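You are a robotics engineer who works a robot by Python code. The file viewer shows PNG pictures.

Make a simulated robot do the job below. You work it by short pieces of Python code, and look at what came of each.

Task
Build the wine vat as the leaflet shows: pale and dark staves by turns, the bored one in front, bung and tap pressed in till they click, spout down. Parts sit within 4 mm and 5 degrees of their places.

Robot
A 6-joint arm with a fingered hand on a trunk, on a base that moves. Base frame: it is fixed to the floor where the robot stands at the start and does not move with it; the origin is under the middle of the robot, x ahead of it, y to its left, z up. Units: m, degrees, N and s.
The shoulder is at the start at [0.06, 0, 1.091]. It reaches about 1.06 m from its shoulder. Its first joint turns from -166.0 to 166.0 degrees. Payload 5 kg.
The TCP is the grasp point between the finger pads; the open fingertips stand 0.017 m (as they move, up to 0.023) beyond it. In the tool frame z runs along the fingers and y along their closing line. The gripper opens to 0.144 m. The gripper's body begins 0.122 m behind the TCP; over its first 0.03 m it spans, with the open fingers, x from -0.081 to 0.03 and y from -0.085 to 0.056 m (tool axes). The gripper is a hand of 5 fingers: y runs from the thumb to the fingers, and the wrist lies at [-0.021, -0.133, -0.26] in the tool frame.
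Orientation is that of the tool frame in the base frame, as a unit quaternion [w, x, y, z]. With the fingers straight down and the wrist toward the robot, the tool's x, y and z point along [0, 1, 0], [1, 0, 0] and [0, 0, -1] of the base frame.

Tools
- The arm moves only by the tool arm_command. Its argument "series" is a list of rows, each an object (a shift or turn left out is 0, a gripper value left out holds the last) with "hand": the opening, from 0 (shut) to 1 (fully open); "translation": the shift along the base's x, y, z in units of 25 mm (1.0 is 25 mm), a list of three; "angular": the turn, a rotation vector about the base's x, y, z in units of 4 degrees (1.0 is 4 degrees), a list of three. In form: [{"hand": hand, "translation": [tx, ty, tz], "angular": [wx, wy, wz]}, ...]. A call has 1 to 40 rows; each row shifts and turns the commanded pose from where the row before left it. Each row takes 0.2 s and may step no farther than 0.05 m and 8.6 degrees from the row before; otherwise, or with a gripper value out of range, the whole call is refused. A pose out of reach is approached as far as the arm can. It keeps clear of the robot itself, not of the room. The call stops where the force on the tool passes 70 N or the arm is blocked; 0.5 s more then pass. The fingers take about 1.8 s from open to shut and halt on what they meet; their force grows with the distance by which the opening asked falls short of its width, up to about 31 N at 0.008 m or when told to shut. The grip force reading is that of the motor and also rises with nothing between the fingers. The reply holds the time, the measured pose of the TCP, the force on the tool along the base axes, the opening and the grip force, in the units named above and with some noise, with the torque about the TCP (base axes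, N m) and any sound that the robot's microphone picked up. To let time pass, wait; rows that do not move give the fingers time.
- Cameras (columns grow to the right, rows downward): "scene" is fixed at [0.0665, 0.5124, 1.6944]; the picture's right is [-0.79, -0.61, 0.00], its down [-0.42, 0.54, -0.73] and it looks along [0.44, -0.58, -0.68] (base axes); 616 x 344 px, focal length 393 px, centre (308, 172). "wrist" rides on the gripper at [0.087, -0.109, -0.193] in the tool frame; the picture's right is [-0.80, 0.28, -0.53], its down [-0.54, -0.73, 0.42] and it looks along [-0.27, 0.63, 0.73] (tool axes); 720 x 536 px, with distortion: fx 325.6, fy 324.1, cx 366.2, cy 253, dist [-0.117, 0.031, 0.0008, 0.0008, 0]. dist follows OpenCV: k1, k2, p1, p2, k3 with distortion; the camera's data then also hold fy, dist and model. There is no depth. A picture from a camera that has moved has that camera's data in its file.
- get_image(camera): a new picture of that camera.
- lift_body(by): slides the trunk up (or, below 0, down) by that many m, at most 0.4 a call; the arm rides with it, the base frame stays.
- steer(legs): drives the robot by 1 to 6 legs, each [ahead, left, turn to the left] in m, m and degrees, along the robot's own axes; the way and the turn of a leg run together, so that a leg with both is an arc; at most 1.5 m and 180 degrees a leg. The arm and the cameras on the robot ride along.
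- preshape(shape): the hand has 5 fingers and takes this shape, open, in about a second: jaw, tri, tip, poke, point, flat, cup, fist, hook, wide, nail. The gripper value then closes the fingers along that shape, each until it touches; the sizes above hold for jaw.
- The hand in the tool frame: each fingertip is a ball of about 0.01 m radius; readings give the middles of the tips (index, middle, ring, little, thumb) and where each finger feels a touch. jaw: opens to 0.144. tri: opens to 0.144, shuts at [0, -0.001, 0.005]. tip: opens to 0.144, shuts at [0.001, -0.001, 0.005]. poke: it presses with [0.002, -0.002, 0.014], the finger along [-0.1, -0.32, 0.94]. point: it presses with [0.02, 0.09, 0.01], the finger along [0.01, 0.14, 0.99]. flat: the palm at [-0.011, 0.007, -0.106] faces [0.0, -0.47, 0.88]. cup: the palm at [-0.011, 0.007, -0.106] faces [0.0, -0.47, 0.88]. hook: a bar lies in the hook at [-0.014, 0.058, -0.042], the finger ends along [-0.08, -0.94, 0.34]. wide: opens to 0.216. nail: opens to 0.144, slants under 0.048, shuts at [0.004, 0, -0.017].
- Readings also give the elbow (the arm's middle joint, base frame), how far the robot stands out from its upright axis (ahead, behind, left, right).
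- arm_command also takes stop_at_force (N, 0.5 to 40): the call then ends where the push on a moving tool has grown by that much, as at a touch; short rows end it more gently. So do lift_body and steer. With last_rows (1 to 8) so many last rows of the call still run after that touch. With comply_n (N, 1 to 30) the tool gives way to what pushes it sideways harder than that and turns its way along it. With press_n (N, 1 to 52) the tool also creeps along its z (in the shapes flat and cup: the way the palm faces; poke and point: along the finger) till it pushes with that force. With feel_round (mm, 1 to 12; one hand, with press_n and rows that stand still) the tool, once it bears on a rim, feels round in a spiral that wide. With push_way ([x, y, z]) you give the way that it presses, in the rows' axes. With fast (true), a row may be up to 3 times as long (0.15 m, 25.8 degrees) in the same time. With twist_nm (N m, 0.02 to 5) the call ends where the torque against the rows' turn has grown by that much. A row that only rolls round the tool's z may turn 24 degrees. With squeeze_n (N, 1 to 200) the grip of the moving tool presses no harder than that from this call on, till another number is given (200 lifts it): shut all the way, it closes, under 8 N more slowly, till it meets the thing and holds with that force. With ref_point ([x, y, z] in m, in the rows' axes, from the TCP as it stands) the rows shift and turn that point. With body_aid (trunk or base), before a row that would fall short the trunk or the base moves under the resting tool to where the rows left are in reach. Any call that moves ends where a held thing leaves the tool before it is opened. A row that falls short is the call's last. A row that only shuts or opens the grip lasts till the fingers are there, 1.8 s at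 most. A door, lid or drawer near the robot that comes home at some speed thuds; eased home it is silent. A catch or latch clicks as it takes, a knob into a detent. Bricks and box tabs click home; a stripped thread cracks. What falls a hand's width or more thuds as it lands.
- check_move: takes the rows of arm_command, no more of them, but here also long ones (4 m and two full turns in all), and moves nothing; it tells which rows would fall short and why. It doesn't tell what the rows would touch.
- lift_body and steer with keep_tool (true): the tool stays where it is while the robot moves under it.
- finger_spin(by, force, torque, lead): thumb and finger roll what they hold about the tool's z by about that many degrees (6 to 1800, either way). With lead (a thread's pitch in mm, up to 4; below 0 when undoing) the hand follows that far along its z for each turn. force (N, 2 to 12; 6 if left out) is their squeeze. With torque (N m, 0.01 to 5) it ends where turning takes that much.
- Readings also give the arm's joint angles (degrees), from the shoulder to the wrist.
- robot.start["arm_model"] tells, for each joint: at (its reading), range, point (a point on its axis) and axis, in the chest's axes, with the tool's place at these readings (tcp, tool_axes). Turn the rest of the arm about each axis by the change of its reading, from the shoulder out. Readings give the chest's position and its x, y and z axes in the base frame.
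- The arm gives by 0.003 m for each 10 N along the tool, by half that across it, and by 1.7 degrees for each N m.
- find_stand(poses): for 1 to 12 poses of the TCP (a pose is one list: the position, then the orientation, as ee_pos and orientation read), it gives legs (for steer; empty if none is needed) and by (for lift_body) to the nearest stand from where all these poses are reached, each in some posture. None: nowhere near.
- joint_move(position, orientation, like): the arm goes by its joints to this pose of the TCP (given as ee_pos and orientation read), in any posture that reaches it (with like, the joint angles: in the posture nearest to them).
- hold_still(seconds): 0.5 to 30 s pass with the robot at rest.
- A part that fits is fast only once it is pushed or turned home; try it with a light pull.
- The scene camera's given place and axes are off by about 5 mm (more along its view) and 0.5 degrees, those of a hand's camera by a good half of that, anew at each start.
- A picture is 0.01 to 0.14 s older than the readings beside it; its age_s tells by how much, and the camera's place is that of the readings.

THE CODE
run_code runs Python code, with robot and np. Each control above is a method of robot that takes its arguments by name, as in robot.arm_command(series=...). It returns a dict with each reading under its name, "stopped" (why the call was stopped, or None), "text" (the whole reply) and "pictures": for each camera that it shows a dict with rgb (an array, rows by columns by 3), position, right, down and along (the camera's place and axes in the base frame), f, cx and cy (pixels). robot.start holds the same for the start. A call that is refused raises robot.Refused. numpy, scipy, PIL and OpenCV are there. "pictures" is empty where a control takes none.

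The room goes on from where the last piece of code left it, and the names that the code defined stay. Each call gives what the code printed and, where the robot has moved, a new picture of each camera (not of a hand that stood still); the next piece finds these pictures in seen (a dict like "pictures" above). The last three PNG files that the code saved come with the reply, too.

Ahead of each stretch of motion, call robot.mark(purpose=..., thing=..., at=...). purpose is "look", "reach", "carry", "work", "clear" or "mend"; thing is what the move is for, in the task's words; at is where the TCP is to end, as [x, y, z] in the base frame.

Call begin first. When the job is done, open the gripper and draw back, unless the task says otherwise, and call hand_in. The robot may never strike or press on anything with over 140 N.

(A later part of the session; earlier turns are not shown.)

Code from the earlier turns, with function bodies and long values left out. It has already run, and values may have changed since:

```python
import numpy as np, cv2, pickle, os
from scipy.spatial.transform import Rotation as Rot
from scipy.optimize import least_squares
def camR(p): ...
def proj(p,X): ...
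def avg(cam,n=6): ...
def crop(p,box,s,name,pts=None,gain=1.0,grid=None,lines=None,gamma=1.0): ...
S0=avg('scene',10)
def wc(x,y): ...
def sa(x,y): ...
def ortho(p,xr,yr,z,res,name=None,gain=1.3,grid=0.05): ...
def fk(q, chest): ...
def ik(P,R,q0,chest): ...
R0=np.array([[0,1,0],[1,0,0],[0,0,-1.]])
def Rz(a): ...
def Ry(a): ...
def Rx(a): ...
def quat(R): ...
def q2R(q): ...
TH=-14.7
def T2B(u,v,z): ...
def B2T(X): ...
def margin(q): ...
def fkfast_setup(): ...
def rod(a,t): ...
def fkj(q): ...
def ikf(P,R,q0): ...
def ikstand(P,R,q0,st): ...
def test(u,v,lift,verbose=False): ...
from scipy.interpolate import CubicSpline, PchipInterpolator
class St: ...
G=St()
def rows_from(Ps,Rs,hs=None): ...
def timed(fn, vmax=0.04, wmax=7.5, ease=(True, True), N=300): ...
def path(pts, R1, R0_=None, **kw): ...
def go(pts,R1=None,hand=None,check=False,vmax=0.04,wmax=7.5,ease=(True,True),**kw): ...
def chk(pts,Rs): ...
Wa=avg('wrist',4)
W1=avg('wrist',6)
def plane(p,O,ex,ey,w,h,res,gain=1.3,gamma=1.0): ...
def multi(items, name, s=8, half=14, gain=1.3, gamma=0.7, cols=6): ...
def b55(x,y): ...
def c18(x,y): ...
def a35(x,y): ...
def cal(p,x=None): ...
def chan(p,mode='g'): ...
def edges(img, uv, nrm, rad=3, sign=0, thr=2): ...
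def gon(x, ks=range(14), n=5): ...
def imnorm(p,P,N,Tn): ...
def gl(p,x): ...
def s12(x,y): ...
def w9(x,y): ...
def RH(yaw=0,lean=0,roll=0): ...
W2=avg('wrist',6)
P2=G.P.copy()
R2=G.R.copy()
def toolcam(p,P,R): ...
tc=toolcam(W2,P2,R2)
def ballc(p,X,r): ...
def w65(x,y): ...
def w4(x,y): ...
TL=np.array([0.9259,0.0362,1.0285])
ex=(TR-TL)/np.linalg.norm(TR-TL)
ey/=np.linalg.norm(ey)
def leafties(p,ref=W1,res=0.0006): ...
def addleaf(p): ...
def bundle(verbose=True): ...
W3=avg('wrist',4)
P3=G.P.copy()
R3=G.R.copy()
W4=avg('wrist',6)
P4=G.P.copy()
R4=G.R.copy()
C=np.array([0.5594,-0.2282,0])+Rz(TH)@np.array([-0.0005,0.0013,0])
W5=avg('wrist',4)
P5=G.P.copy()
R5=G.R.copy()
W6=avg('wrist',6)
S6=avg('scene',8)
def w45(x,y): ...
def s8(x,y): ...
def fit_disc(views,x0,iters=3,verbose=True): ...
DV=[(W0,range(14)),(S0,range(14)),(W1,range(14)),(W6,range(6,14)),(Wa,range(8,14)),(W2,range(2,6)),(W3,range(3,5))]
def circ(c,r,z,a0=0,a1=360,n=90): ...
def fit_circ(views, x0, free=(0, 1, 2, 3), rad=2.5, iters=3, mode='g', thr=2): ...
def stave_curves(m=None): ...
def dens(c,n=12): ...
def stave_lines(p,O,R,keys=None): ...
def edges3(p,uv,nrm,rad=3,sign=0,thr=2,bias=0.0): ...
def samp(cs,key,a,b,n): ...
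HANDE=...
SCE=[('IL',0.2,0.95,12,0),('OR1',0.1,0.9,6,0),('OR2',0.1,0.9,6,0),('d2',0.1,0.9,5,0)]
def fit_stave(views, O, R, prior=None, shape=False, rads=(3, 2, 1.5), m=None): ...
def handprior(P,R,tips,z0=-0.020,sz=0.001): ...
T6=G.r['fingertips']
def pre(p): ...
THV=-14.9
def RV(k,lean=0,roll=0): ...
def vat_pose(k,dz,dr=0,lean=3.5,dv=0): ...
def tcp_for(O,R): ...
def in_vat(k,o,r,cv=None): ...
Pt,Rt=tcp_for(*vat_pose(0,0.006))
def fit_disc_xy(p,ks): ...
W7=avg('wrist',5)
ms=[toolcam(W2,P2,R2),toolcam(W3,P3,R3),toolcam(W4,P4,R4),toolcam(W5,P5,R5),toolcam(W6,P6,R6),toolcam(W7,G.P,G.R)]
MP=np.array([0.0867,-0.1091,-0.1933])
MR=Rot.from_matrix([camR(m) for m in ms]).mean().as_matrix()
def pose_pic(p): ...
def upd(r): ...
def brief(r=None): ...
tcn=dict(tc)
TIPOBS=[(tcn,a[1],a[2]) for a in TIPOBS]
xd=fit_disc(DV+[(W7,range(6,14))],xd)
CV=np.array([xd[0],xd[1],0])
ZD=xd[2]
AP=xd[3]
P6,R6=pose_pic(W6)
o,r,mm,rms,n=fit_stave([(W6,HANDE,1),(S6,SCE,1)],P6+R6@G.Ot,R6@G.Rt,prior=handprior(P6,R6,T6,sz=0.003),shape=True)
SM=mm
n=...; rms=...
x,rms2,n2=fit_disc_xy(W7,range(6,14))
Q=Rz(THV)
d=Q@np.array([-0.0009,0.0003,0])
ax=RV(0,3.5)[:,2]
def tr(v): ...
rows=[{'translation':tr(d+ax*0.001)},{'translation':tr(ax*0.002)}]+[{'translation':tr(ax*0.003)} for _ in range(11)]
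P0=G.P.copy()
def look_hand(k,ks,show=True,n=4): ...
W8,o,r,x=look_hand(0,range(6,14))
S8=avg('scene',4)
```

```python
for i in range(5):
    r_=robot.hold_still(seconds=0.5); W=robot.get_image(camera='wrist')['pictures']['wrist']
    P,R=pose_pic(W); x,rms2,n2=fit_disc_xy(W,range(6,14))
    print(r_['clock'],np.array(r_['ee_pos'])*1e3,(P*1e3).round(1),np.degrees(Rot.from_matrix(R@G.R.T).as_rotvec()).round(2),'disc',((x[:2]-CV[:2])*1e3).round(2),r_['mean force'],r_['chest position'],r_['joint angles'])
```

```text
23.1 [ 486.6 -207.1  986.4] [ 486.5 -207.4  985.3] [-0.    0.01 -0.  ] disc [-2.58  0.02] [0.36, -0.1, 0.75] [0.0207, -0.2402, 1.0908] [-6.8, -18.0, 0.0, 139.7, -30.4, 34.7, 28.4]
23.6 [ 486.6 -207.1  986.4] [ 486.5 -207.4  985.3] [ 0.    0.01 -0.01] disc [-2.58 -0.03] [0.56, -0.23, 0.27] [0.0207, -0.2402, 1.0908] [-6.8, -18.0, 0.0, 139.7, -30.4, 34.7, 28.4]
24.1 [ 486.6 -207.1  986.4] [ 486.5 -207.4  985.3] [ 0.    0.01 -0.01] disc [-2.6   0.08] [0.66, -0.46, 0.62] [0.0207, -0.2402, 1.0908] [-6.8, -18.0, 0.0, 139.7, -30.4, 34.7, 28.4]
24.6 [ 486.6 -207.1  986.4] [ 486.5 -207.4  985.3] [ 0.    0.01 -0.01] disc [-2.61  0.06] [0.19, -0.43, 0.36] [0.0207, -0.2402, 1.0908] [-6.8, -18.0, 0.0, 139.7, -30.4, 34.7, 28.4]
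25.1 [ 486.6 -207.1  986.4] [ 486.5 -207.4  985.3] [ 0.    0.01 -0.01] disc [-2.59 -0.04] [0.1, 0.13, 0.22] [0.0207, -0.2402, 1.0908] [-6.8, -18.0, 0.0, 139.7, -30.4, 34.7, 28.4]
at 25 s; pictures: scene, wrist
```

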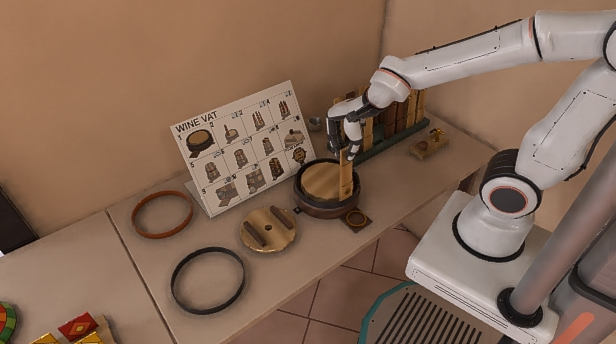

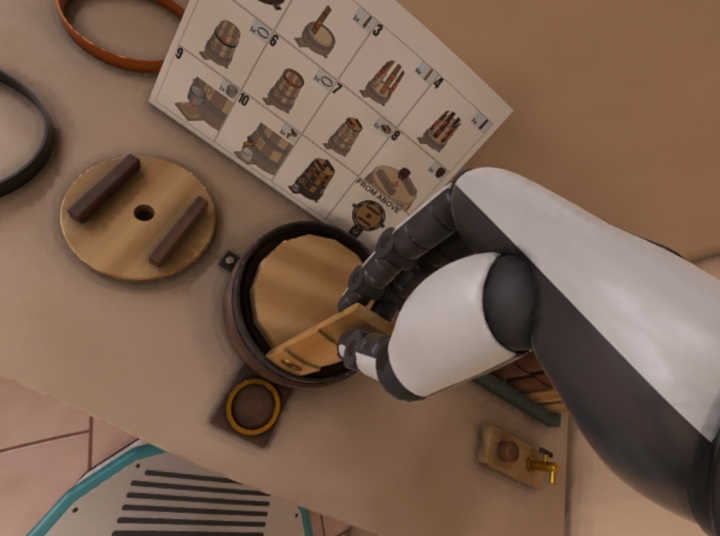

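```python
def upd(r,pred=None):
    G.r=r
    p=r['pictures'].get('wrist') or robot.get_image(camera='wrist')['pictures']['wrist']
    Pc,Rc=pose_pic(p); Pe=np.array(r['ee_pos']);Re=q2R(r['orientation'])
    P=(Pc+Pe)/2; R=Rot.from_matrix([Rc,Re]).mean().as_matrix()
    if pred is not None and not r['stopped'] and np.linalg.norm(pred[0]-P)<0.004:
        P=0.6*pred[0]+0.4*P; R=Rot.from_matrix([pred[1],R]).mean([0.6,0.4]).as_matrix()
    G.P,G.R=P,R; return r
def cmd(rows,quiet=False,**kw):
    P=G.P.copy();R=G.R.copy()
    for w in rows:
        P=P+np.array(w.get('translation',[0,0,0]))*0.025; R=Rot.from_rotvec(np.radians(np.array(w.get('angular',[0,0,0]))*4)).as_matrix()@R
    r=upd(robot.arm_command(series=rows,**kw),(P,R) if 'ref_point' not in kw else None)
    if not quiet: brief(); print('   err mm',((G.P-P)*1000).round(1),'deg',np.degrees(Rot.from_matrix(G.R@R.T).as_rotvec()).round(2),'rows',len(rows))
    return r
def go(pts,R1=None,hand=None,check=False,vmax=0.04,wmax=7.5,ease=(True,True),pre_rows=(),**kw):
    R1=G.R if R1 is None else R1
    Ps,Rs,s=path(pts,R1,vmax=vmax,wmax=wmax,ease=ease)
    rows=list(pre_rows)+rows_from(Ps,Rs,None if hand is None else [hand]*len(Ps))
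    if check: return robot.check_move(series=rows)['text'].split('\n')[0]
    return cmd(rows,**kw)
upd(r_)
Pup=G.P-G.R[:,2]*0.045
robot.mark(purpose='clear',thing='bored stave',at=Pup.tolist())
go([Pup],pre_rows=[{'hand':0.26}],vmax=0.025)
W9=avg('wrist',5); S9=avg('scene',6)
FREE=[('topI',0.08,0.92,8,0),('IL',0.05,0.8,12,0),('d0',0.06,0.7,6,-1),('u1',0.06,0.7,6,1),('d1',0.08,0.85,7,-1),('u2',0.08,0.85,7,1),('OR2',0.1,0.6,4,0),('OR1',0.3,0.92,4,0)]
o0,r0=vat_pose(0,-0.0256,dr=-0.001,lean=4.5)
x,rms2,n2=fit_disc_xy(W9,range(6,14)); sh_=np.r_[x[:2]-CV[:2],0]; print(sh_)
crop(W9,(225,280,385,420),7,'a.png',gain=1.3,gamma=0.7,lines=stave_lines(W9,o0+sh_,r0))
crop(S9,(310,130,380,215),10,'b.png',gain=1.3,gamma=0.7,lines=stave_lines(S9,o0,r0,('IL','OR0','OR1','OR2','topI')))
```

```text
t 27.6 stop None T [-0.0707  0.0005  1.0308] F [-0.1, 0.3, 0.7]  M [0.0, -0.01, -0.01] w 0.0387 ff 0.1 q [-6, -21, 0, 135, -28, 43, 21]
   err mm [0.5 0.2 0.2] deg [ 0.02 -0.01  0.03] rows 5
[-0.0002  0.0019  0.    ]
at 28 s; pictures: scene, wrist, a.png, b.png
```

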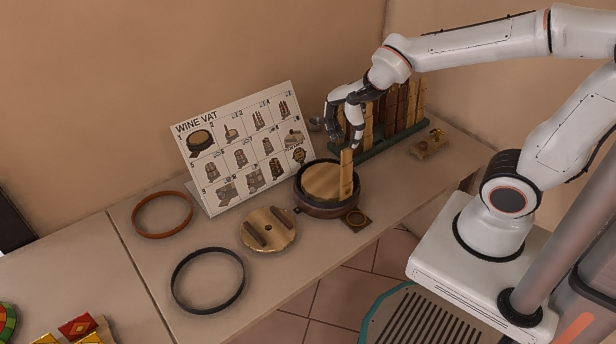

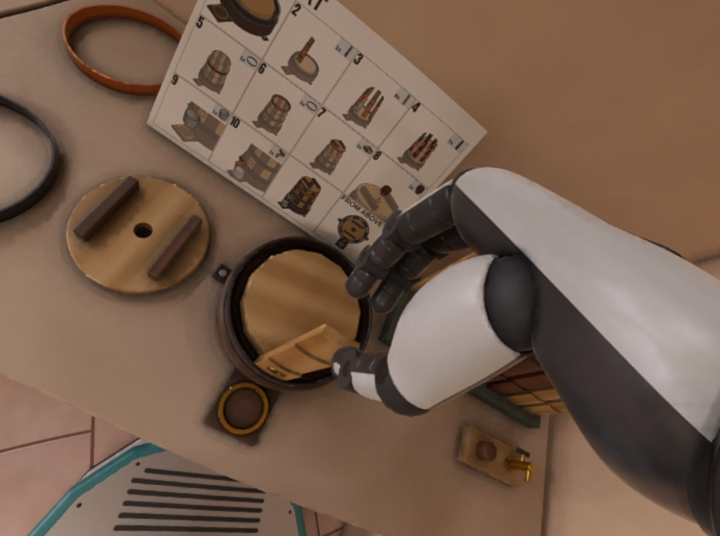

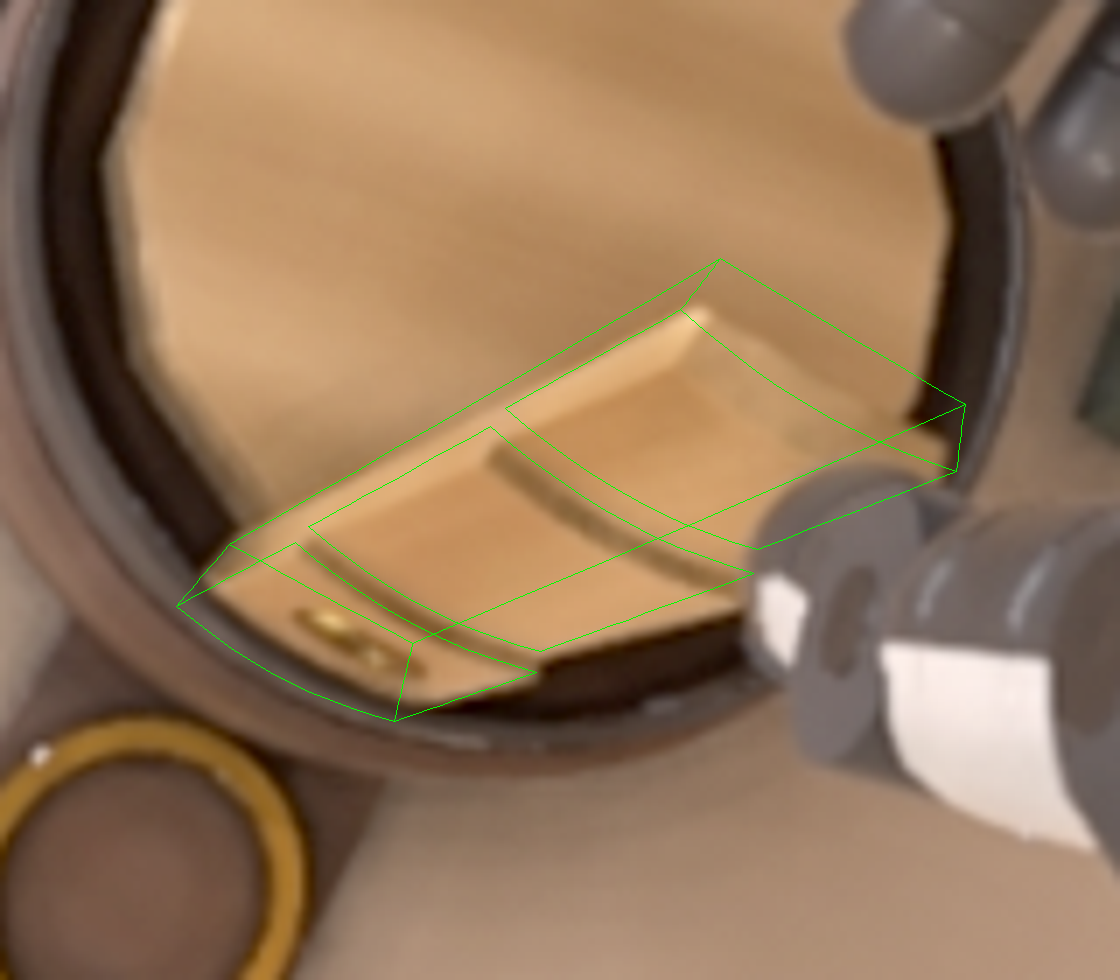

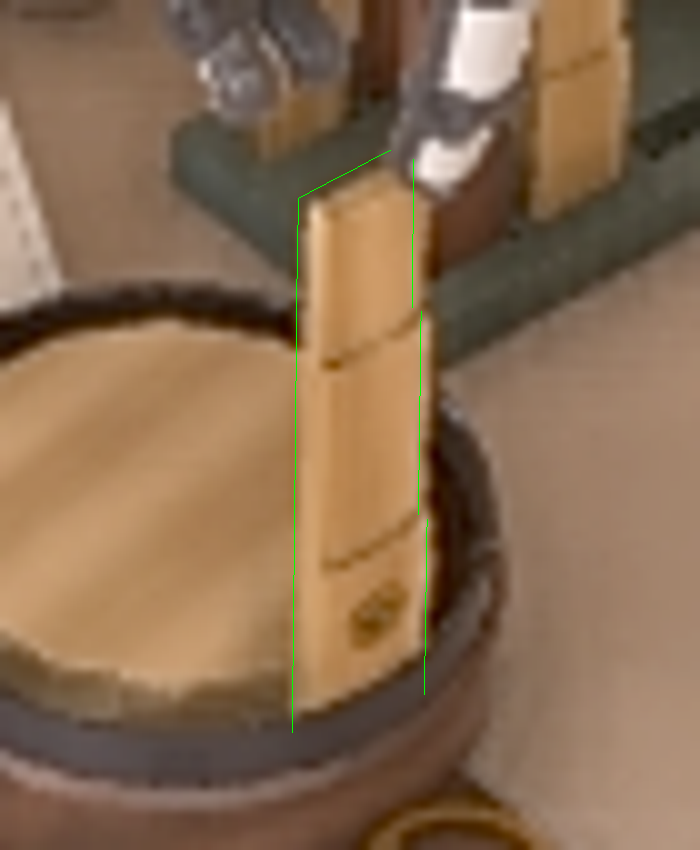

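```python
o0,r0=vat_pose(0,-0.0256,dr=-0.0005,lean=2.7)
def zprior(z=-0.0256,s=0.0005):
    return lambda o,r: np.array([((o+r[:,2]*SM['L'])[2]-ZD-z)/s])
o,r,_,rms,n=fit_stave([(W9,FREE,1)],o0+sh_,r0,prior=zprior()); print(rms,n,{a:float(b) for a,b in in_vat(0,o,r,CV+sh_).items()},B2T(o-sh_))
W9c=dict(W9); W9c['position']=W9['position']-sh_
o,r,_,rms,n=fit_stave([(W9c,FREE,1),(S9,[('IL',0.03,0.7,10,0),('OR0',0.3,0.9,4,0),('OR1',0.1,0.9,6,0),('OR2',0.1,0.6,4,0)],1)],o0,r0,prior=zprior(s=0.003)); print(rms,n,{a:float(b) for a,b in in_vat(0,o,r).items()},B2T(o))
crop(W9,(225,280,385,420),7,'a.png',gain=1.3,gamma=0.7,lines=stave_lines(W9c,o,r))
```

```text
0.19146747328129787 54 {'gap': -1.55, 'side': -1.09, 'footz': -25.6, 'roll': -0.39, 'lean': 2.06, 'yaw': 0.06} [-0.0743 -0.0004  1.0035]
0.20738618248846705 77 {'gap': -1.48, 'side': -1.09, 'footz': -25.1, 'roll': -0.46, 'lean': 2.02, 'yaw': 0.05} [-0.0745 -0.0001  1.004 ]
at 28 s; pictures: a.png
```

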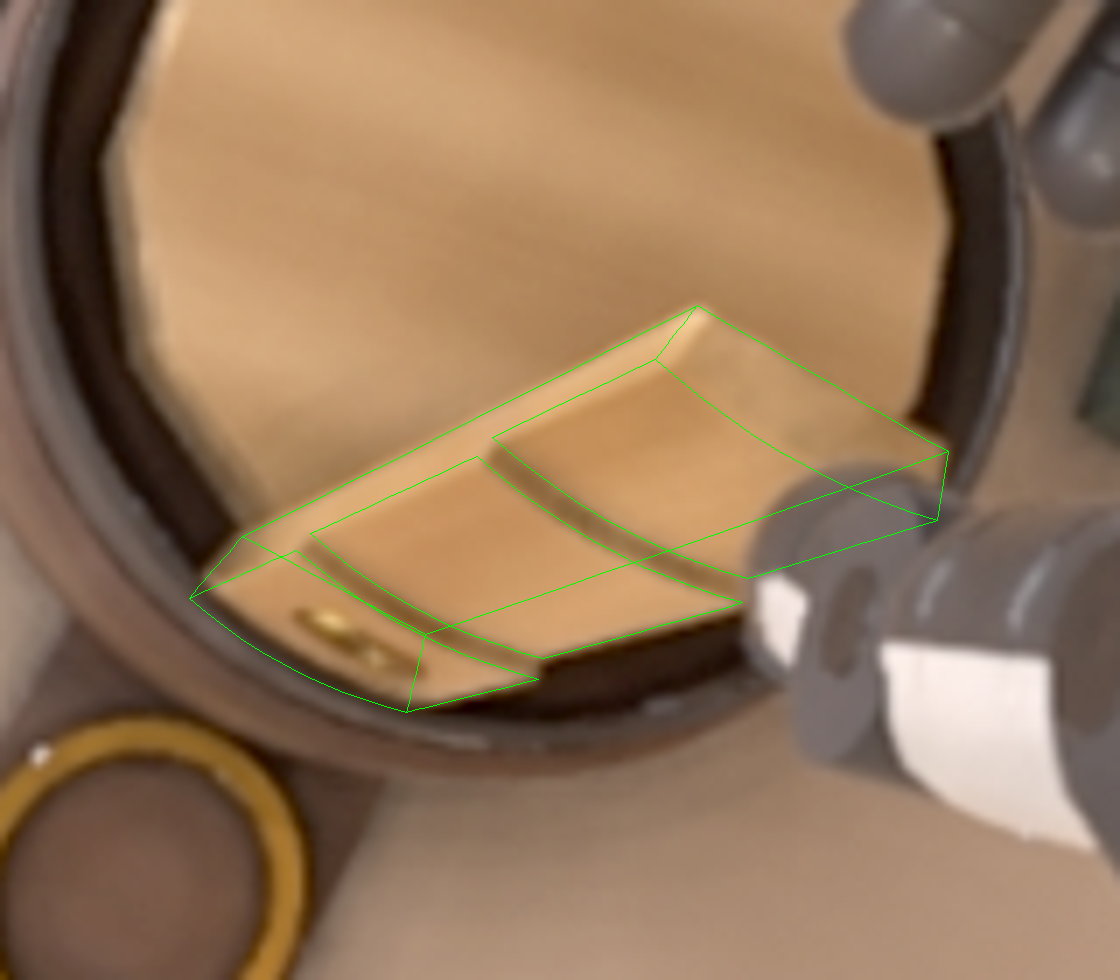

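```python
from scipy.spatial import cKDTree
VAT={0:(o,r)}
def rack_pose(nm):
    i=int(nm[1]); return T2B(0.0895+(0.085 if nm[0]=='B' else 0),-0.1885-0.056*i,0.9676),RH(0,4.9)
ls=[]
RACK=['F0','F1','F3','F4','F5','F6']+['B%d'%i for i in range(7)]
crop(W3,(160,110,600,470),3.4,'a.png',gain=1.4,gamma=0.8,lines=[l for nm in RACK for l in stave_lines(W3,*rack_pose(nm),keys=('topI','u1','u2','eTL','eTR'))])
crop(S0,(322,60,434,170),9,'b.png',gain=1.3,gamma=0.7,lines=[l for nm in RACK for l in stave_lines(S0,*rack_pose(nm),keys=('topI','eTL','eTR','OR0'))])
def stave_cloud(step=0.008):
    P=[];m=SM;tn=np.tan(np.pi/14)
    for s in np.linspace(0,m['L'],int(m['L']/step)+1):
        t=m['t'][0 if s<m['s2'] else 1 if s<m['s1'] else 2]; w=m['w0']+m['kw']*s
        for a in np.linspace(-1,1,7):
            P.append([a*w,0,s]); P.append([a*(w+t*tn),-(t+m['bul']*(1-a*a)),s])
    return np.array(P)
SC=stave_cloud(); SCf=stave_cloud(0.003)
def boxc(u0,u1,v0,v1,z0,z1,st=0.005):
    g=np.array(np.meshgrid(np.arange(u0,u1+1e-6,st),np.arange(v0,v1+1e-6,st),np.linspace(z0,z1,max(2,int((z1-z0)/0.01)+1)))).reshape(3,-1).T
    return C+g@Rz(TH).T
gl_=np.array(np.meshgrid(np.arange(0,0.42,0.006),np.arange(0,0.3,0.006))).reshape(2,-1).T
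STATIC={'leaf':TL+gl_[:,:1]*ex+gl_[:,1:]*ey-np.array([0,0,0.003]),'rack':boxc(0.035,0.195,-0.575,-0.145,0.78,0.787),'tap':boxc(-0.08,-0.01,-0.58,-0.42,0.77,0.835),
 'base':np.concatenate([circ(CV,rr,0.8276,n=130) for rr in np.arange(0.005,0.102,0.004)]),'lid':boxc(-0.1,0.075,0.15,0.32,0.79,0.80)}
def obstacles(skip=()):
    ob=dict(STATIC)
    for nm in RACK: o,r=rack_pose(nm); ob[nm]=o+SCf@r.T
    for k,(o,r) in VAT.items(): ob['k%d'%k]=o+SCf@r.T
    ob={k:v for k,v in ob.items() if k not in skip}
    return cKDTree(np.concatenate(list(ob.values()))),np.concatenate([[k]*len(v) for k,v in ob.items()])
def hand_sph(w):
    h=w/2+0.009
    return np.array([[0.013,h+0.003,0.006,0.01],[-0.012,h+0.003,0.006,0.01],[0,-h-0.003,0.004,0.01],[0.013,h+0.012,-0.02,0.011],[-0.012,h+0.012,-0.02,0.011],[0.013,h*0.6+0.03,-0.05,0.012],[-0.012,h*0.6+0.03,-0.05,0.012],[0,-h-0.014,-0.022,0.013],[0,-h*0.5-0.035,-0.07,0.028],[-0.04,0,-0.075,0.015],[-0.06,0,-0.08,0.015]])
def stand():
    r=G.r; c=r['chest position']; a=r['chest axes'][0]; return (c[0],c[1],np.degrees(np.arctan2(a[1],a[0])),c[2]-1.0904)
def audit(Ps,Rs,held=False,w=0.04,skip=(),sub=3,i0=0,i1=None,verbose=True):
    tree,lab=obstacles(skip); q=np.array(G.r['joint angles']); st=stand(); out=[]; qs=[]
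    for i in range(len(Ps)-1):
        best=(9,'')
        for f in np.arange(1,sub+1)/sub:
            P=Ps[i]*(1-f)+Ps[i+1]*f; R=Rot.from_rotvec(Rot.from_matrix(Rs[i+1]@Rs[i].T).as_rotvec()*f).as_matrix()@Rs[i]
            H=hand_sph(w); d,j=tree.query(P+H[:,:3]@R.T); d=d-H[:,3]; best=min(best,(d.min(),'h:'+lab[j[d.argmin()]]))
            if held:
                d,j=tree.query(P+(G.Ot+SC@G.Rt.T)@R.T); best=min(best,(d.min(),lab[j[d.argmin()]]))
        q,e=ikstand(Ps[i+1],Rs[i+1],q,st); qs.append(q); out.append((best[0],best[1],margin(q) if e<1e-3 else -99))
    qs=np.array(qs)
    if verbose:
        print('clear:',' '.join('%d%s'%(a*1e3,'('+b+')' if a<0.015 else '') for a,b,c in out)); print('margin min',round(min(c for a,b,c in out),1),'minJ5',qs[:,5].min().round(),'max dq',np.abs(np.diff(qs,axis=0)).max(0).round() if len(qs)>1 else '','end',qs[-1].round())
    return out
def ypr(R,yaw_hint=0):
    a=Rot.from_matrix(Rz(-TH)@R@R0.T).as_euler('ZYX',degrees=True); a[0]+=360*np.round((yaw_hint-a[0])/360); return a
G.yaw=0
def route(wps,vmax=0.04,wmax=7.8,ease=(True,True)):
    # wps: (P, yaw or None, lean or None, roll or None); missing angles are filled in by distance
    a0=ypr(G.R,G.yaw); P=np.array([G.P]+[w[0] for w in wps]); A=np.array([a0]+[[np.nan if (len(w)<=j or w[j] is None) else w[j] for j in (1,2,3)] for w in wps],float)
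    d=np.r_[0,np.cumsum(np.linalg.norm(np.diff(P,axis=0),axis=1)+1e-6)]
    for j in range(3):
        ok=~np.isnan(A[:,j]); A[:,j]=np.interp(d,d[ok],A[ok,j])
    d=np.r_[0,np.cumsum(np.maximum(np.linalg.norm(np.diff(P,axis=0),axis=1),np.abs(np.diff(A[:,0]))*0.003)+1e-6)]; d/=d[-1]
    cs=PchipInterpolator(d,np.c_[P,A])
    def fn(s):
        x=cs(s); return x[:3],RH(*x[3:])
    Ps,Rs,s=timed(fn,vmax,wmax,ease); return Ps,Rs,A[-1,0]
def run(plan,hand=None,pre_rows=(),post_rows=(),**kw):
    Ps,Rs,yaw=plan
    rows=list(pre_rows)+rows_from(Ps,Rs,None if hand is None else [hand]*len(Ps))+list(post_rows)
    while len(rows)>40:
        r=cmd(rows[:40],quiet=True,**kw); rows=rows[40:]
        if r['stopped']: brief(); return r
    r=cmd(rows,**kw); G.yaw=ypr(G.R,yaw)[0]; return r
def grasp_pose(nm):
    o,r=rack_pose(nm); R=RH(0,6.5); return o+r[:,2]*0.0195-r[:,1]*0.0006,R
def plan_reach(nm,via=()):
    Pg,Rg=grasp_pose(nm); t=B2T(Pg)
    return route(list(via)+[(T2B(t[0]+0.002,t[1]+0.03,1.02),0,6.5,0),(Pg-Rg[:,2]*0.035,0,6.5,0),(Pg,0,6.5,0)])
pl=plan_reach('F1',[(T2B(-0.01,-0.08,1.04),None)]); audit(pl[0],pl[1]); print(B2T(grasp_pose('F1')[0]))
```

```text
clear: 19 19 31 62 62 46 43 40 16 12(h:F1) 12(h:F1)
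margin min 12.6 minJ5 30.0 max dq [6. 5. 0. 4. 6. 4. 9.] end [ 32.  11.   0. 115.  12.  30. -40.]
[ 0.0872 -0.2445  0.9482]
at 28 s; pictures: a.png, b.png
```

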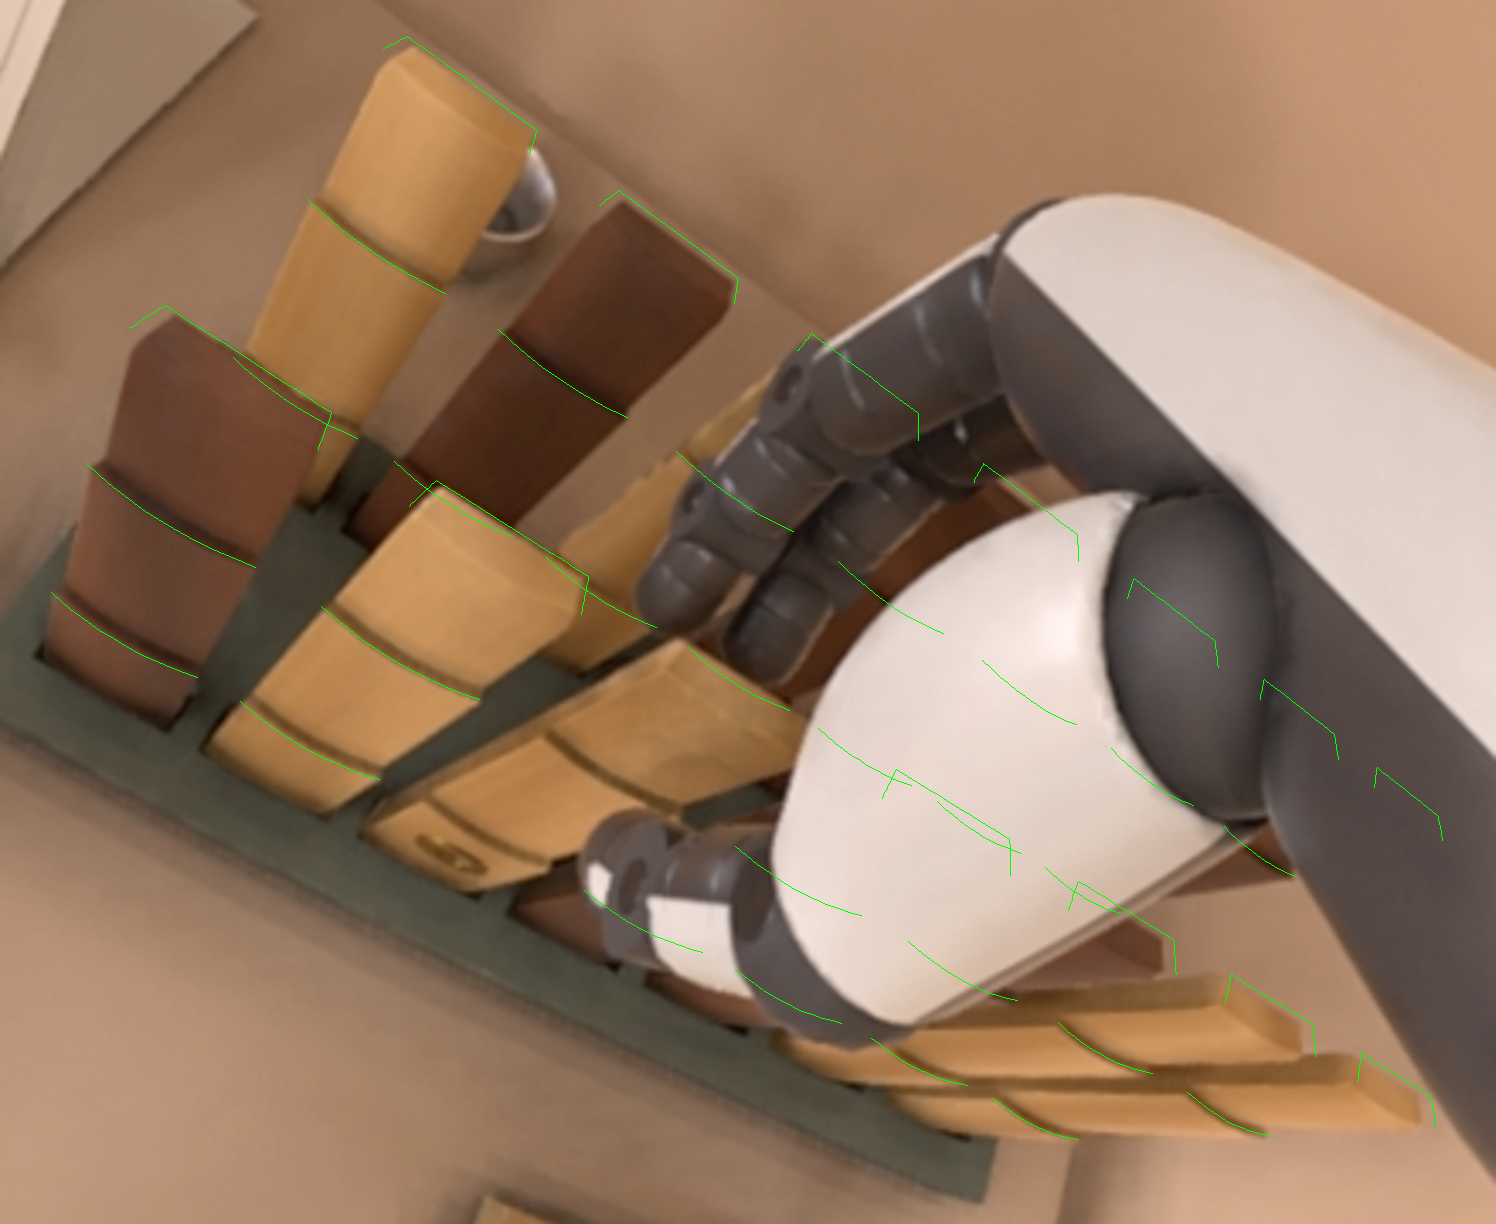

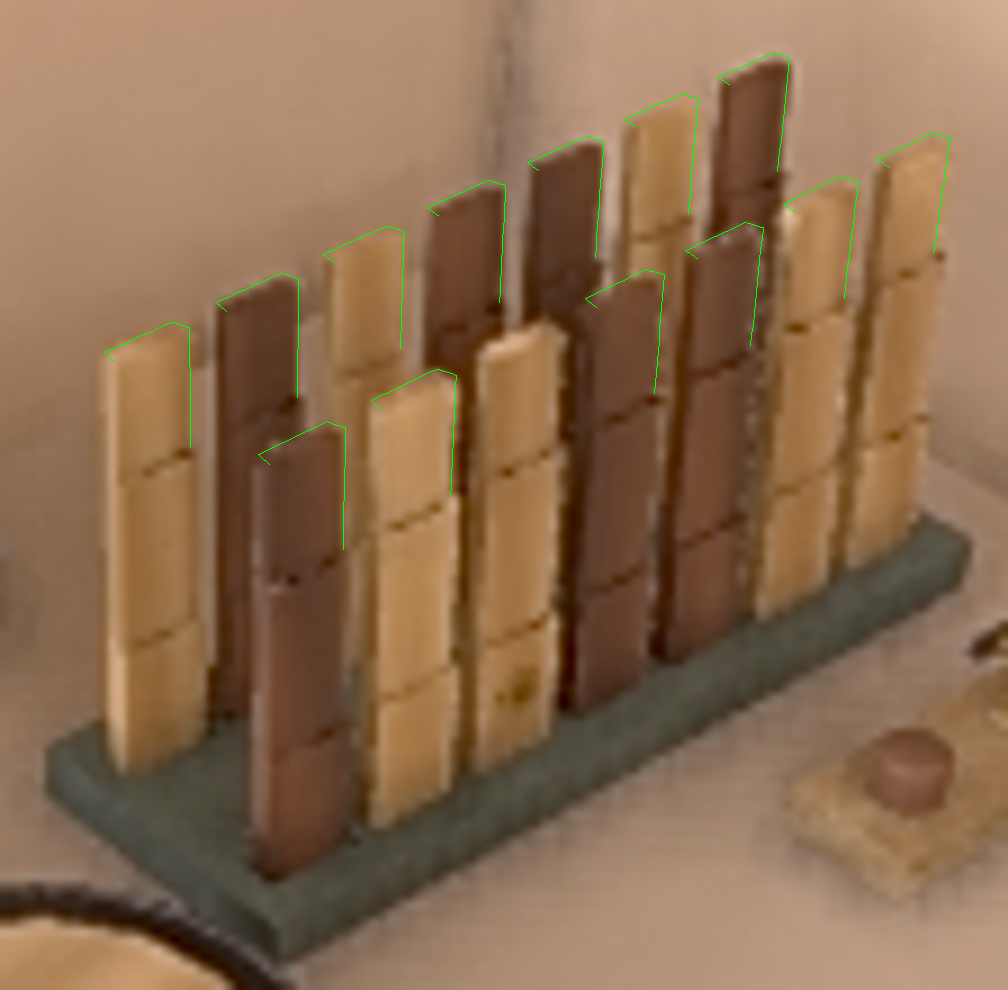

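```python
def rack_pose(nm):
    i=int(nm[1]); return T2B(0.0895+(0.085 if nm[0]=='B' else 0),-0.1893-0.0557*i,0.9665),RH(0,4.9)
def wpic(n=4):
    # hand picture, posed by the filtered hand pose
    W=avg('wrist',n); W['raw']=(W['position'],camR(W)); W['position']=G.P+G.R@MP; W['right'],W['down'],W['along']=MR@G.R.T; return W
OPENE=[('topI',0.08,0.8,7,0),('IL',0.03,0.85,12,0),('d0',0.06,0.55,4,-1),('u1',0.06,0.55,4,1),('d1',0.08,0.85,7,-1),('u2',0.08,0.85,7,1),('OR2',0.1,0.5,3,0)]
SLOTE=[e for e in HANDE if e[0] not in ('d2','eFL','OR2','IL')]+[('IL',0.17,0.8,10,0),('OR2',0.1,0.5,3,0)]
def rv(R): return np.degrees(Rot.from_matrix(R).as_rotvec()).round(2)
def pick(nm,what,via=(),pre_rows=()):
    pl=plan_reach(nm,via); a=audit(pl[0],pl[1],verbose=False)
    m=min(x[0] for x in a); mg=min(x[2] for x in a); print('reach clear',round(m*1e3),'margin',round(mg))
    assert m>0.006 and mg>0
    robot.mark(purpose='reach',thing=what,at=pl[0][-1].tolist())
    r=run(pl,hand=0.27,pre_rows=pre_rows); assert not r['stopped']
    return grip(nm)
def grip(nm,force=False):
    W=wpic(); o0,r0=rack_pose(nm)
    o,r,_,rms,n=fit_stave([(W,OPENE,1)],o0,r0,prior=lambda o,r:np.r_[(o[2]-o0[2])/0.0008,(o-o0)[:2]/0.004,rv(r@r0.T)/1.5],rads=(4,2.5,1.5))
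    ot=G.R.T@(o+r[:,2]*0.025-G.P); print('before closing: at pads',(ot*1e3).round(1),'rot',rv(G.R.T@r),'rms',round(rms,2),n)
    G.Wg=W
    if (abs(ot[0])>0.0025 or abs(ot[1]-0.001)>0.0035 or rms>0.6) and not force:
        crop(W,(250,270,410,400),6,'a.png',gain=1.5,gamma=0.7,lines=stave_lines(W,o,r)); raise RuntimeError('look first')
    z0=(G.R.T@(o-G.P))[2]
    cmd([{'hand':0.0}],quiet=True,squeeze_n=20); print('w',G.r['gripper_width'],'ff',G.r['finger_force'],G.r.get('touch'))
    W=wpic(); o,r,_,rms,n=fit_stave([(W,SLOTE,1)],o,r,prior=handprior(G.P,G.R,G.r['fingertips'],z0=z0,sz=0.0007))
    G.Ot=G.R.T@(o-G.P); G.Rt=G.R.T@r; print('in hand',(G.Ot*1e3).round(1),rv(G.Rt),'rms',round(rms,2),n)
    RACK.remove(nm); G.nm=nm
    return W,o,r
W,o,r=pick('F1','pale stave',[(T2B(-0.01,-0.08,1.04),None)])
crop(W,(250,270,410,400),6,'a.png',gain=1.3,gamma=0.8,lines=stave_lines(W,o,r))
LEAN=2.3; GAP=-0.0005; HOV=0.007
def vat_pose(k,dz,gap=GAP,lean=LEAN,dv=0):
    R=RV(k,lean); Q=Rz(THV+k*360/14)
    M=CV+Q@np.array([-(AP+gap),dv,ZD])
    foot=M-RV(k,2.8)[:,2]*dz
    return foot-R[:,2]*SM['L'],R
def wp(P,R,hint): return (P,)+tuple(ypr(R,hint))
def plan_carry(k,via,hov=HOV):
    up=-(G.R@G.Rt)[:,2]; Ph,Rh=tcp_for(*vat_pose(k,hov)); a=ypr(G.R,G.yaw)
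    return route([(G.P+up*0.032,)+tuple(a)]+list(via)+[wp(Ph+np.array([0,0,0.014]),Rh,k*25.7),wp(Ph,Rh,k*25.7)])
pl=plan_carry(-2,[(T2B(0.055,-0.235,1.005),0),(T2B(0.03,-0.17,1.035),None),(T2B(0.0,-0.04,1.04),None)]); a=audit(pl[0],pl[1],held=True,w=0.008)
```

```text
reach clear 12 margin 13
t 31.0 stop None T [ 0.0875 -0.2445  0.9468] F [-0.2, -0.4, -0.2]  M [0.0, 0.01, -0.02] w 0.0403 ff 0.1 q [32, 12, 0, 114, 12, 30, -40]
   err mm [ 0.4  0.4 -0.3] deg [0.05 0.04 0.15] rows 11
before closing: at pads [0.4 0.2 5.4] rot [-2.4  -0.85  0.81] rms 0.28 49
w 0.0065 ff 20.1 [[0.0117, 0.0022, 0.0065], [-0.0136, 0.002, 0.0054], None, None, [-0.0001, -0.0095, 0.0039]]
in hand [ -0.5   0.2 -19.5] [-1.8  -0.88 -1.13] rms 0.25 46
clear: 0(rack) 0(rack) 13(F0) 24 35 30 28 29 30 28 20 18 6(base)
margin min 22.5 minJ5 32.0 max dq [ 8.  6.  0.  5. 13.  8. 22.] end [-24.  -0.   0. 118. -59.  79.  86.]
at 33 s; pictures: scene, wrist, a.png
```

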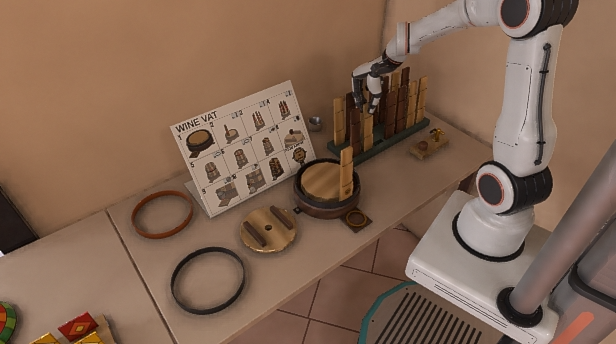

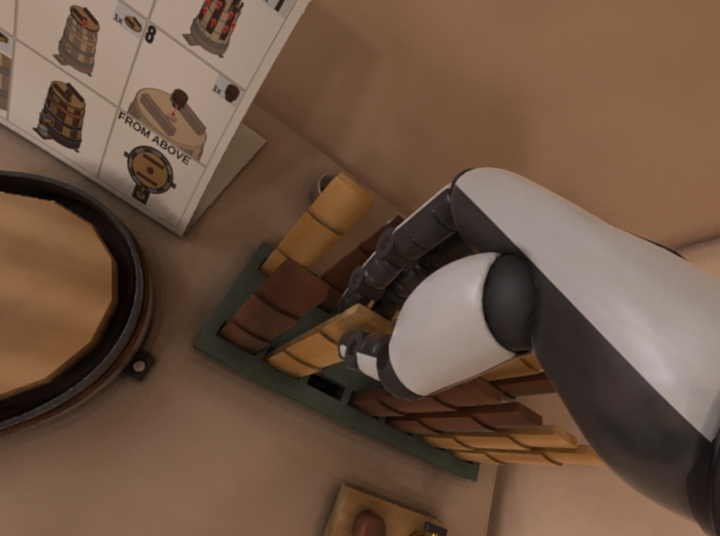

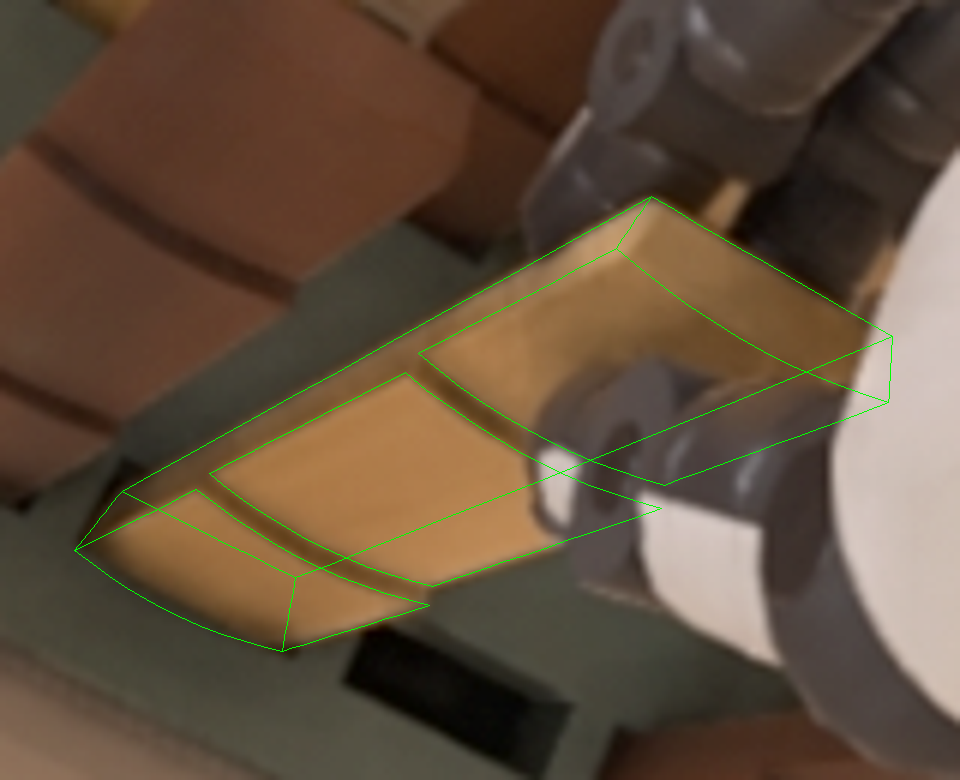

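```python
def hull_mask(p,poses,dil=3):
    m=np.zeros(p['rgb'].shape[:2],np.uint8); q=cal(p)
    for o,r in poses:
        X=o+SC@r.T
        if ((X-q['position'])@q['along']).min()<0.03: continue
        cv2.fillConvexPoly(m,cv2.convexHull(proj(q,X).round().astype(np.int32)),1)
    return cv2.dilate(m,np.ones((2*dil+1,2*dil+1),np.uint8)) if dil else m
HM2=np.zeros((536,720),np.uint8)
cv2.fillPoly(HM2,[np.array([(332,303),(345,270),(378,230),(450,165),(560,160),(720,240),(720,536),(640,536),(520,385),(420,405),(385,398),(340,375),(332,345),(352,325)])],1)
def fit_disc3(p,held=None,sz=0.001):
    m=hull_mask(p,list(VAT.values())+([held] if held else []))|HM2; q=cal(p)
    x=np.array([CV[0],CV[1],ZD,AP,THV]); x0=x.copy()
    for rad in (4,2,1.5):
        P,N,Tn=gon(x,n=7); uv,n=imnorm(q,P,N,Tn); e,ok,g=edges3(p,uv,n,rad=rad,sign=-1,thr=6)
        ii=np.clip(uv.round().astype(int),0,[719,535]); ok&=m[ii[:,1],ii[:,0]]==0
        s=least_squares(lambda y:np.r_[((proj(q,gon(np.r_[y,x[3:]],n=7)[0])-e)*n).sum(1)[ok],(y-x0[:3])/np.array([0.003,0.003,sz])*0.6],x[:3],x_scale=.001,loss='soft_l1',f_scale=0.3); x[:3]=s.x
    return x-x0,float(np.sqrt(np.mean(s.fun**2))),int(ok.sum()),e[ok]
def fl(d): return {a:float(b) for a,b in d.items()}
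def measure(k,name='a.png',E=None):
    W=wpic(5)
    o,r,_,rms,n=fit_stave([(W,E or HANDE,1)],G.P+G.R@G.Ot,G.R@G.Rt,prior=handprior(G.P,G.R,G.r['fingertips'],z0=G.Ot[2],sz=0.0005),rads=(4,2.5,1.5))
    G.Ot=G.R.T@(o-G.P); G.Rt=G.R.T@r
    dx,rms2,n2,e=fit_disc3(W,(o,r)); print('in hand',(G.Ot*1e3).round(1),rv(G.Rt),'rms',round(rms,2),n,'| disc',(dx[:3]*1e3).round(1),round(rms2,2),n2)
    print(fl(in_vat(k,o-dx[:3],r)))
    x=np.array([CV[0],CV[1],ZD,AP,THV])+dx
    crop(W,(205,220,405,410),5,name,gain=1.3,gamma=0.6,lines=stave_lines(W,o,r,('d2','eFL','IL','topI','u2','OR2'))+gl(cal(W),x),pts=e)
    G.W=W; G.dx=dx[:3]; return o-dx[:3],r
def foot(o,r): return o+r[:,2]*SM['L']
def insert(k,o,r,gap=GAP,dv=0,F=3,extra=0.004):
    fz=foot(o,r)[2]-ZD; ot,rt=vat_pose(k,fz-0.001,gap,dv=dv)
    dR=Rot.from_matrix(rt@r.T).as_rotvec()
    if np.degrees(np.linalg.norm(dR))<0.7: dR*=0
    M=Rot.from_rotvec(dR).as_matrix(); Pv=G.P-G.dx
    P1=foot(ot,rt)+M@(Pv-foot(o,r)); d=P1-Pv; ax=RV(k,2.8)[:,2]
    rows=[{'translation':tr(d),'angular':(np.degrees(dR)/4).tolist()},{'translation':tr(ax*0.002)}]
    n=int(np.ceil((fz-0.003+0.0256+extra)/0.004)); rows+=[{'translation':tr(ax*0.004)} for _ in range(n)]
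    z0=G.P[2]; r_=cmd(rows,quiet=True,stop_at_force=F)
    depth=fz+G.P[2]-z0; print('corr',(Rz(THV+k*360/14).T@d*1e3).round(1),np.degrees(dR).round(1),'| stop',(r_['stopped'] or '')[:18],'foot z %.1f'%(depth*1e3),'F',r_['contact_force'],r_.get('sound',''))
    return depth
def carry(k,pl,what):
    robot.mark(purpose='carry',thing=what,at=tcp_for(*vat_pose(k,-0.0256))[0].tolist())
    r=run(pl); assert not r['stopped']
    return measure(k)
o,r=carry(-2,pl,'pale stave')
```

```text
t 36.9 stop None T [-0.0467  0.0573  1.0168] F [0.7, 0.3, -0.9]  M [-0.03, 0.05, -0.01] w 0.0056 ff 19.0 q [-24, 0, 0, 118, -58, 79, 85]
   err mm [-0.5 -0.   0.2] deg [0.05 0.12 0.07] rows 13
in hand [ -0.7   0.7 -19.5] [-0.4  -0.36 -1.26] rms 0.32 58 | disc [0.3 2.2 0.1] 0.5 49
{'gap': 2.61, 'side': -0.1, 'footz': 7.3, 'roll': 0.45, 'lean': 3.79, 'yaw': 0.18}
at 37 s; pictures: scene, wrist, a.png
```

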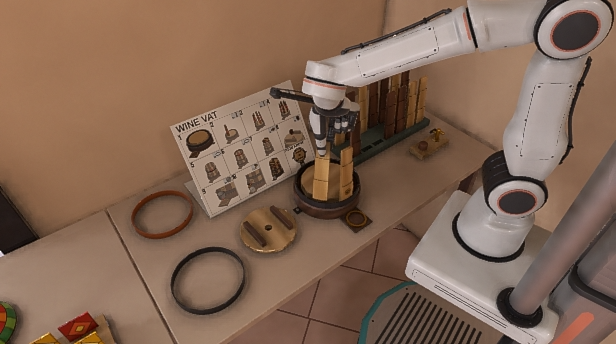

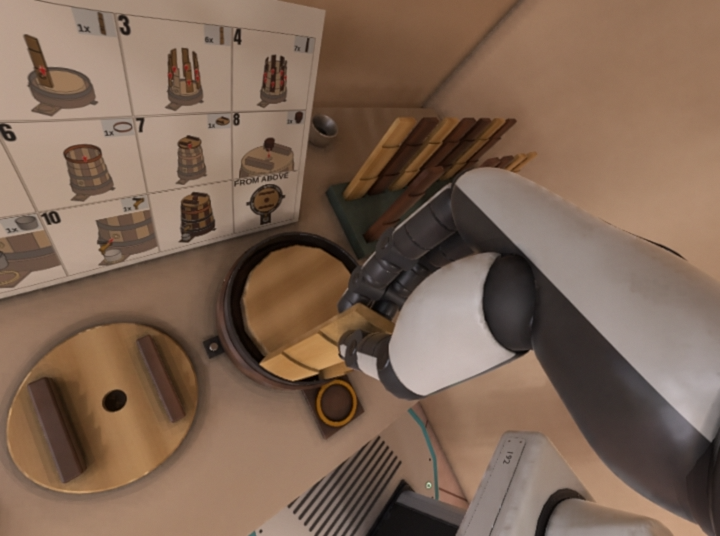

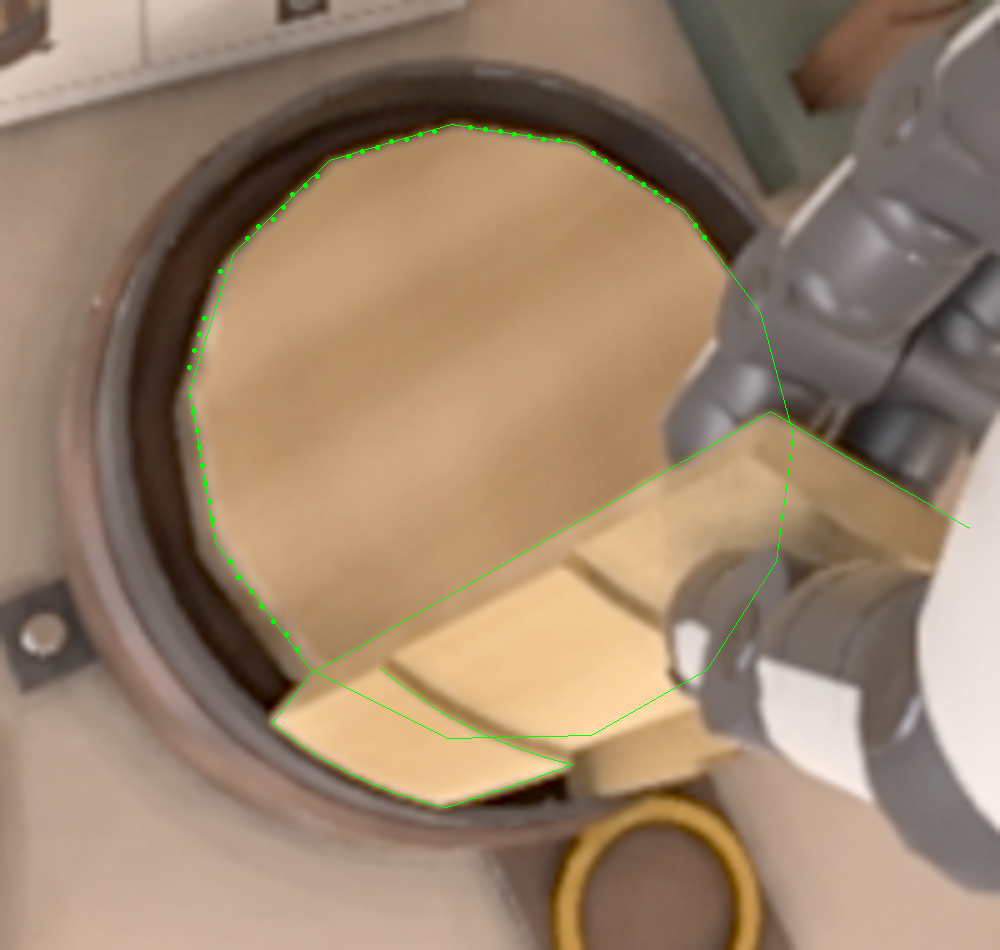

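```python
G.Whov={-2:G.W}
dp=insert(-2,o,r)
def check_in(k,name='b.png'):
    W=wpic(4)
    E=[e for e in HANDE if e[0] not in ('d2','eFL','OR2','IL')]+[('IL',0.17,0.8,10,0),('OR2',0.1,0.5,3,0)]
    o,r,_,rms,n=fit_stave([(W,E,1)],G.P+G.R@G.Ot,G.R@G.Rt,prior=handprior(G.P,G.R,G.r['fingertips'],z0=G.Ot[2],sz=0.0007))
    dx,rms2,n2,e=fit_disc3(W,(o,r)); print('seated?',fl(in_vat(k,o-dx[:3],r)),round(rms,2),'disc',(dx[:3]*1e3).round(1),n2)
    crop(W,(205,220,405,410),4,name,gain=1.3,gamma=0.6)
    return o-dx[:3],r
o,r=check_in(-2)
```

```text
corr [-1.8  1.6 -0.8] [-1.5 -0.2 -0.2] | stop stopped in row 11: foot z -23.2 F [0.5, -0.2, 0.0] 
seated? {'gap': -2.22, 'side': 0.01, 'footz': -23.7, 'roll': -0.25, 'lean': 1.71, 'yaw': -0.39} 0.38 disc [-0.5  2.3  0.2] 43
at 40 s; pictures: scene, wrist, b.png
```

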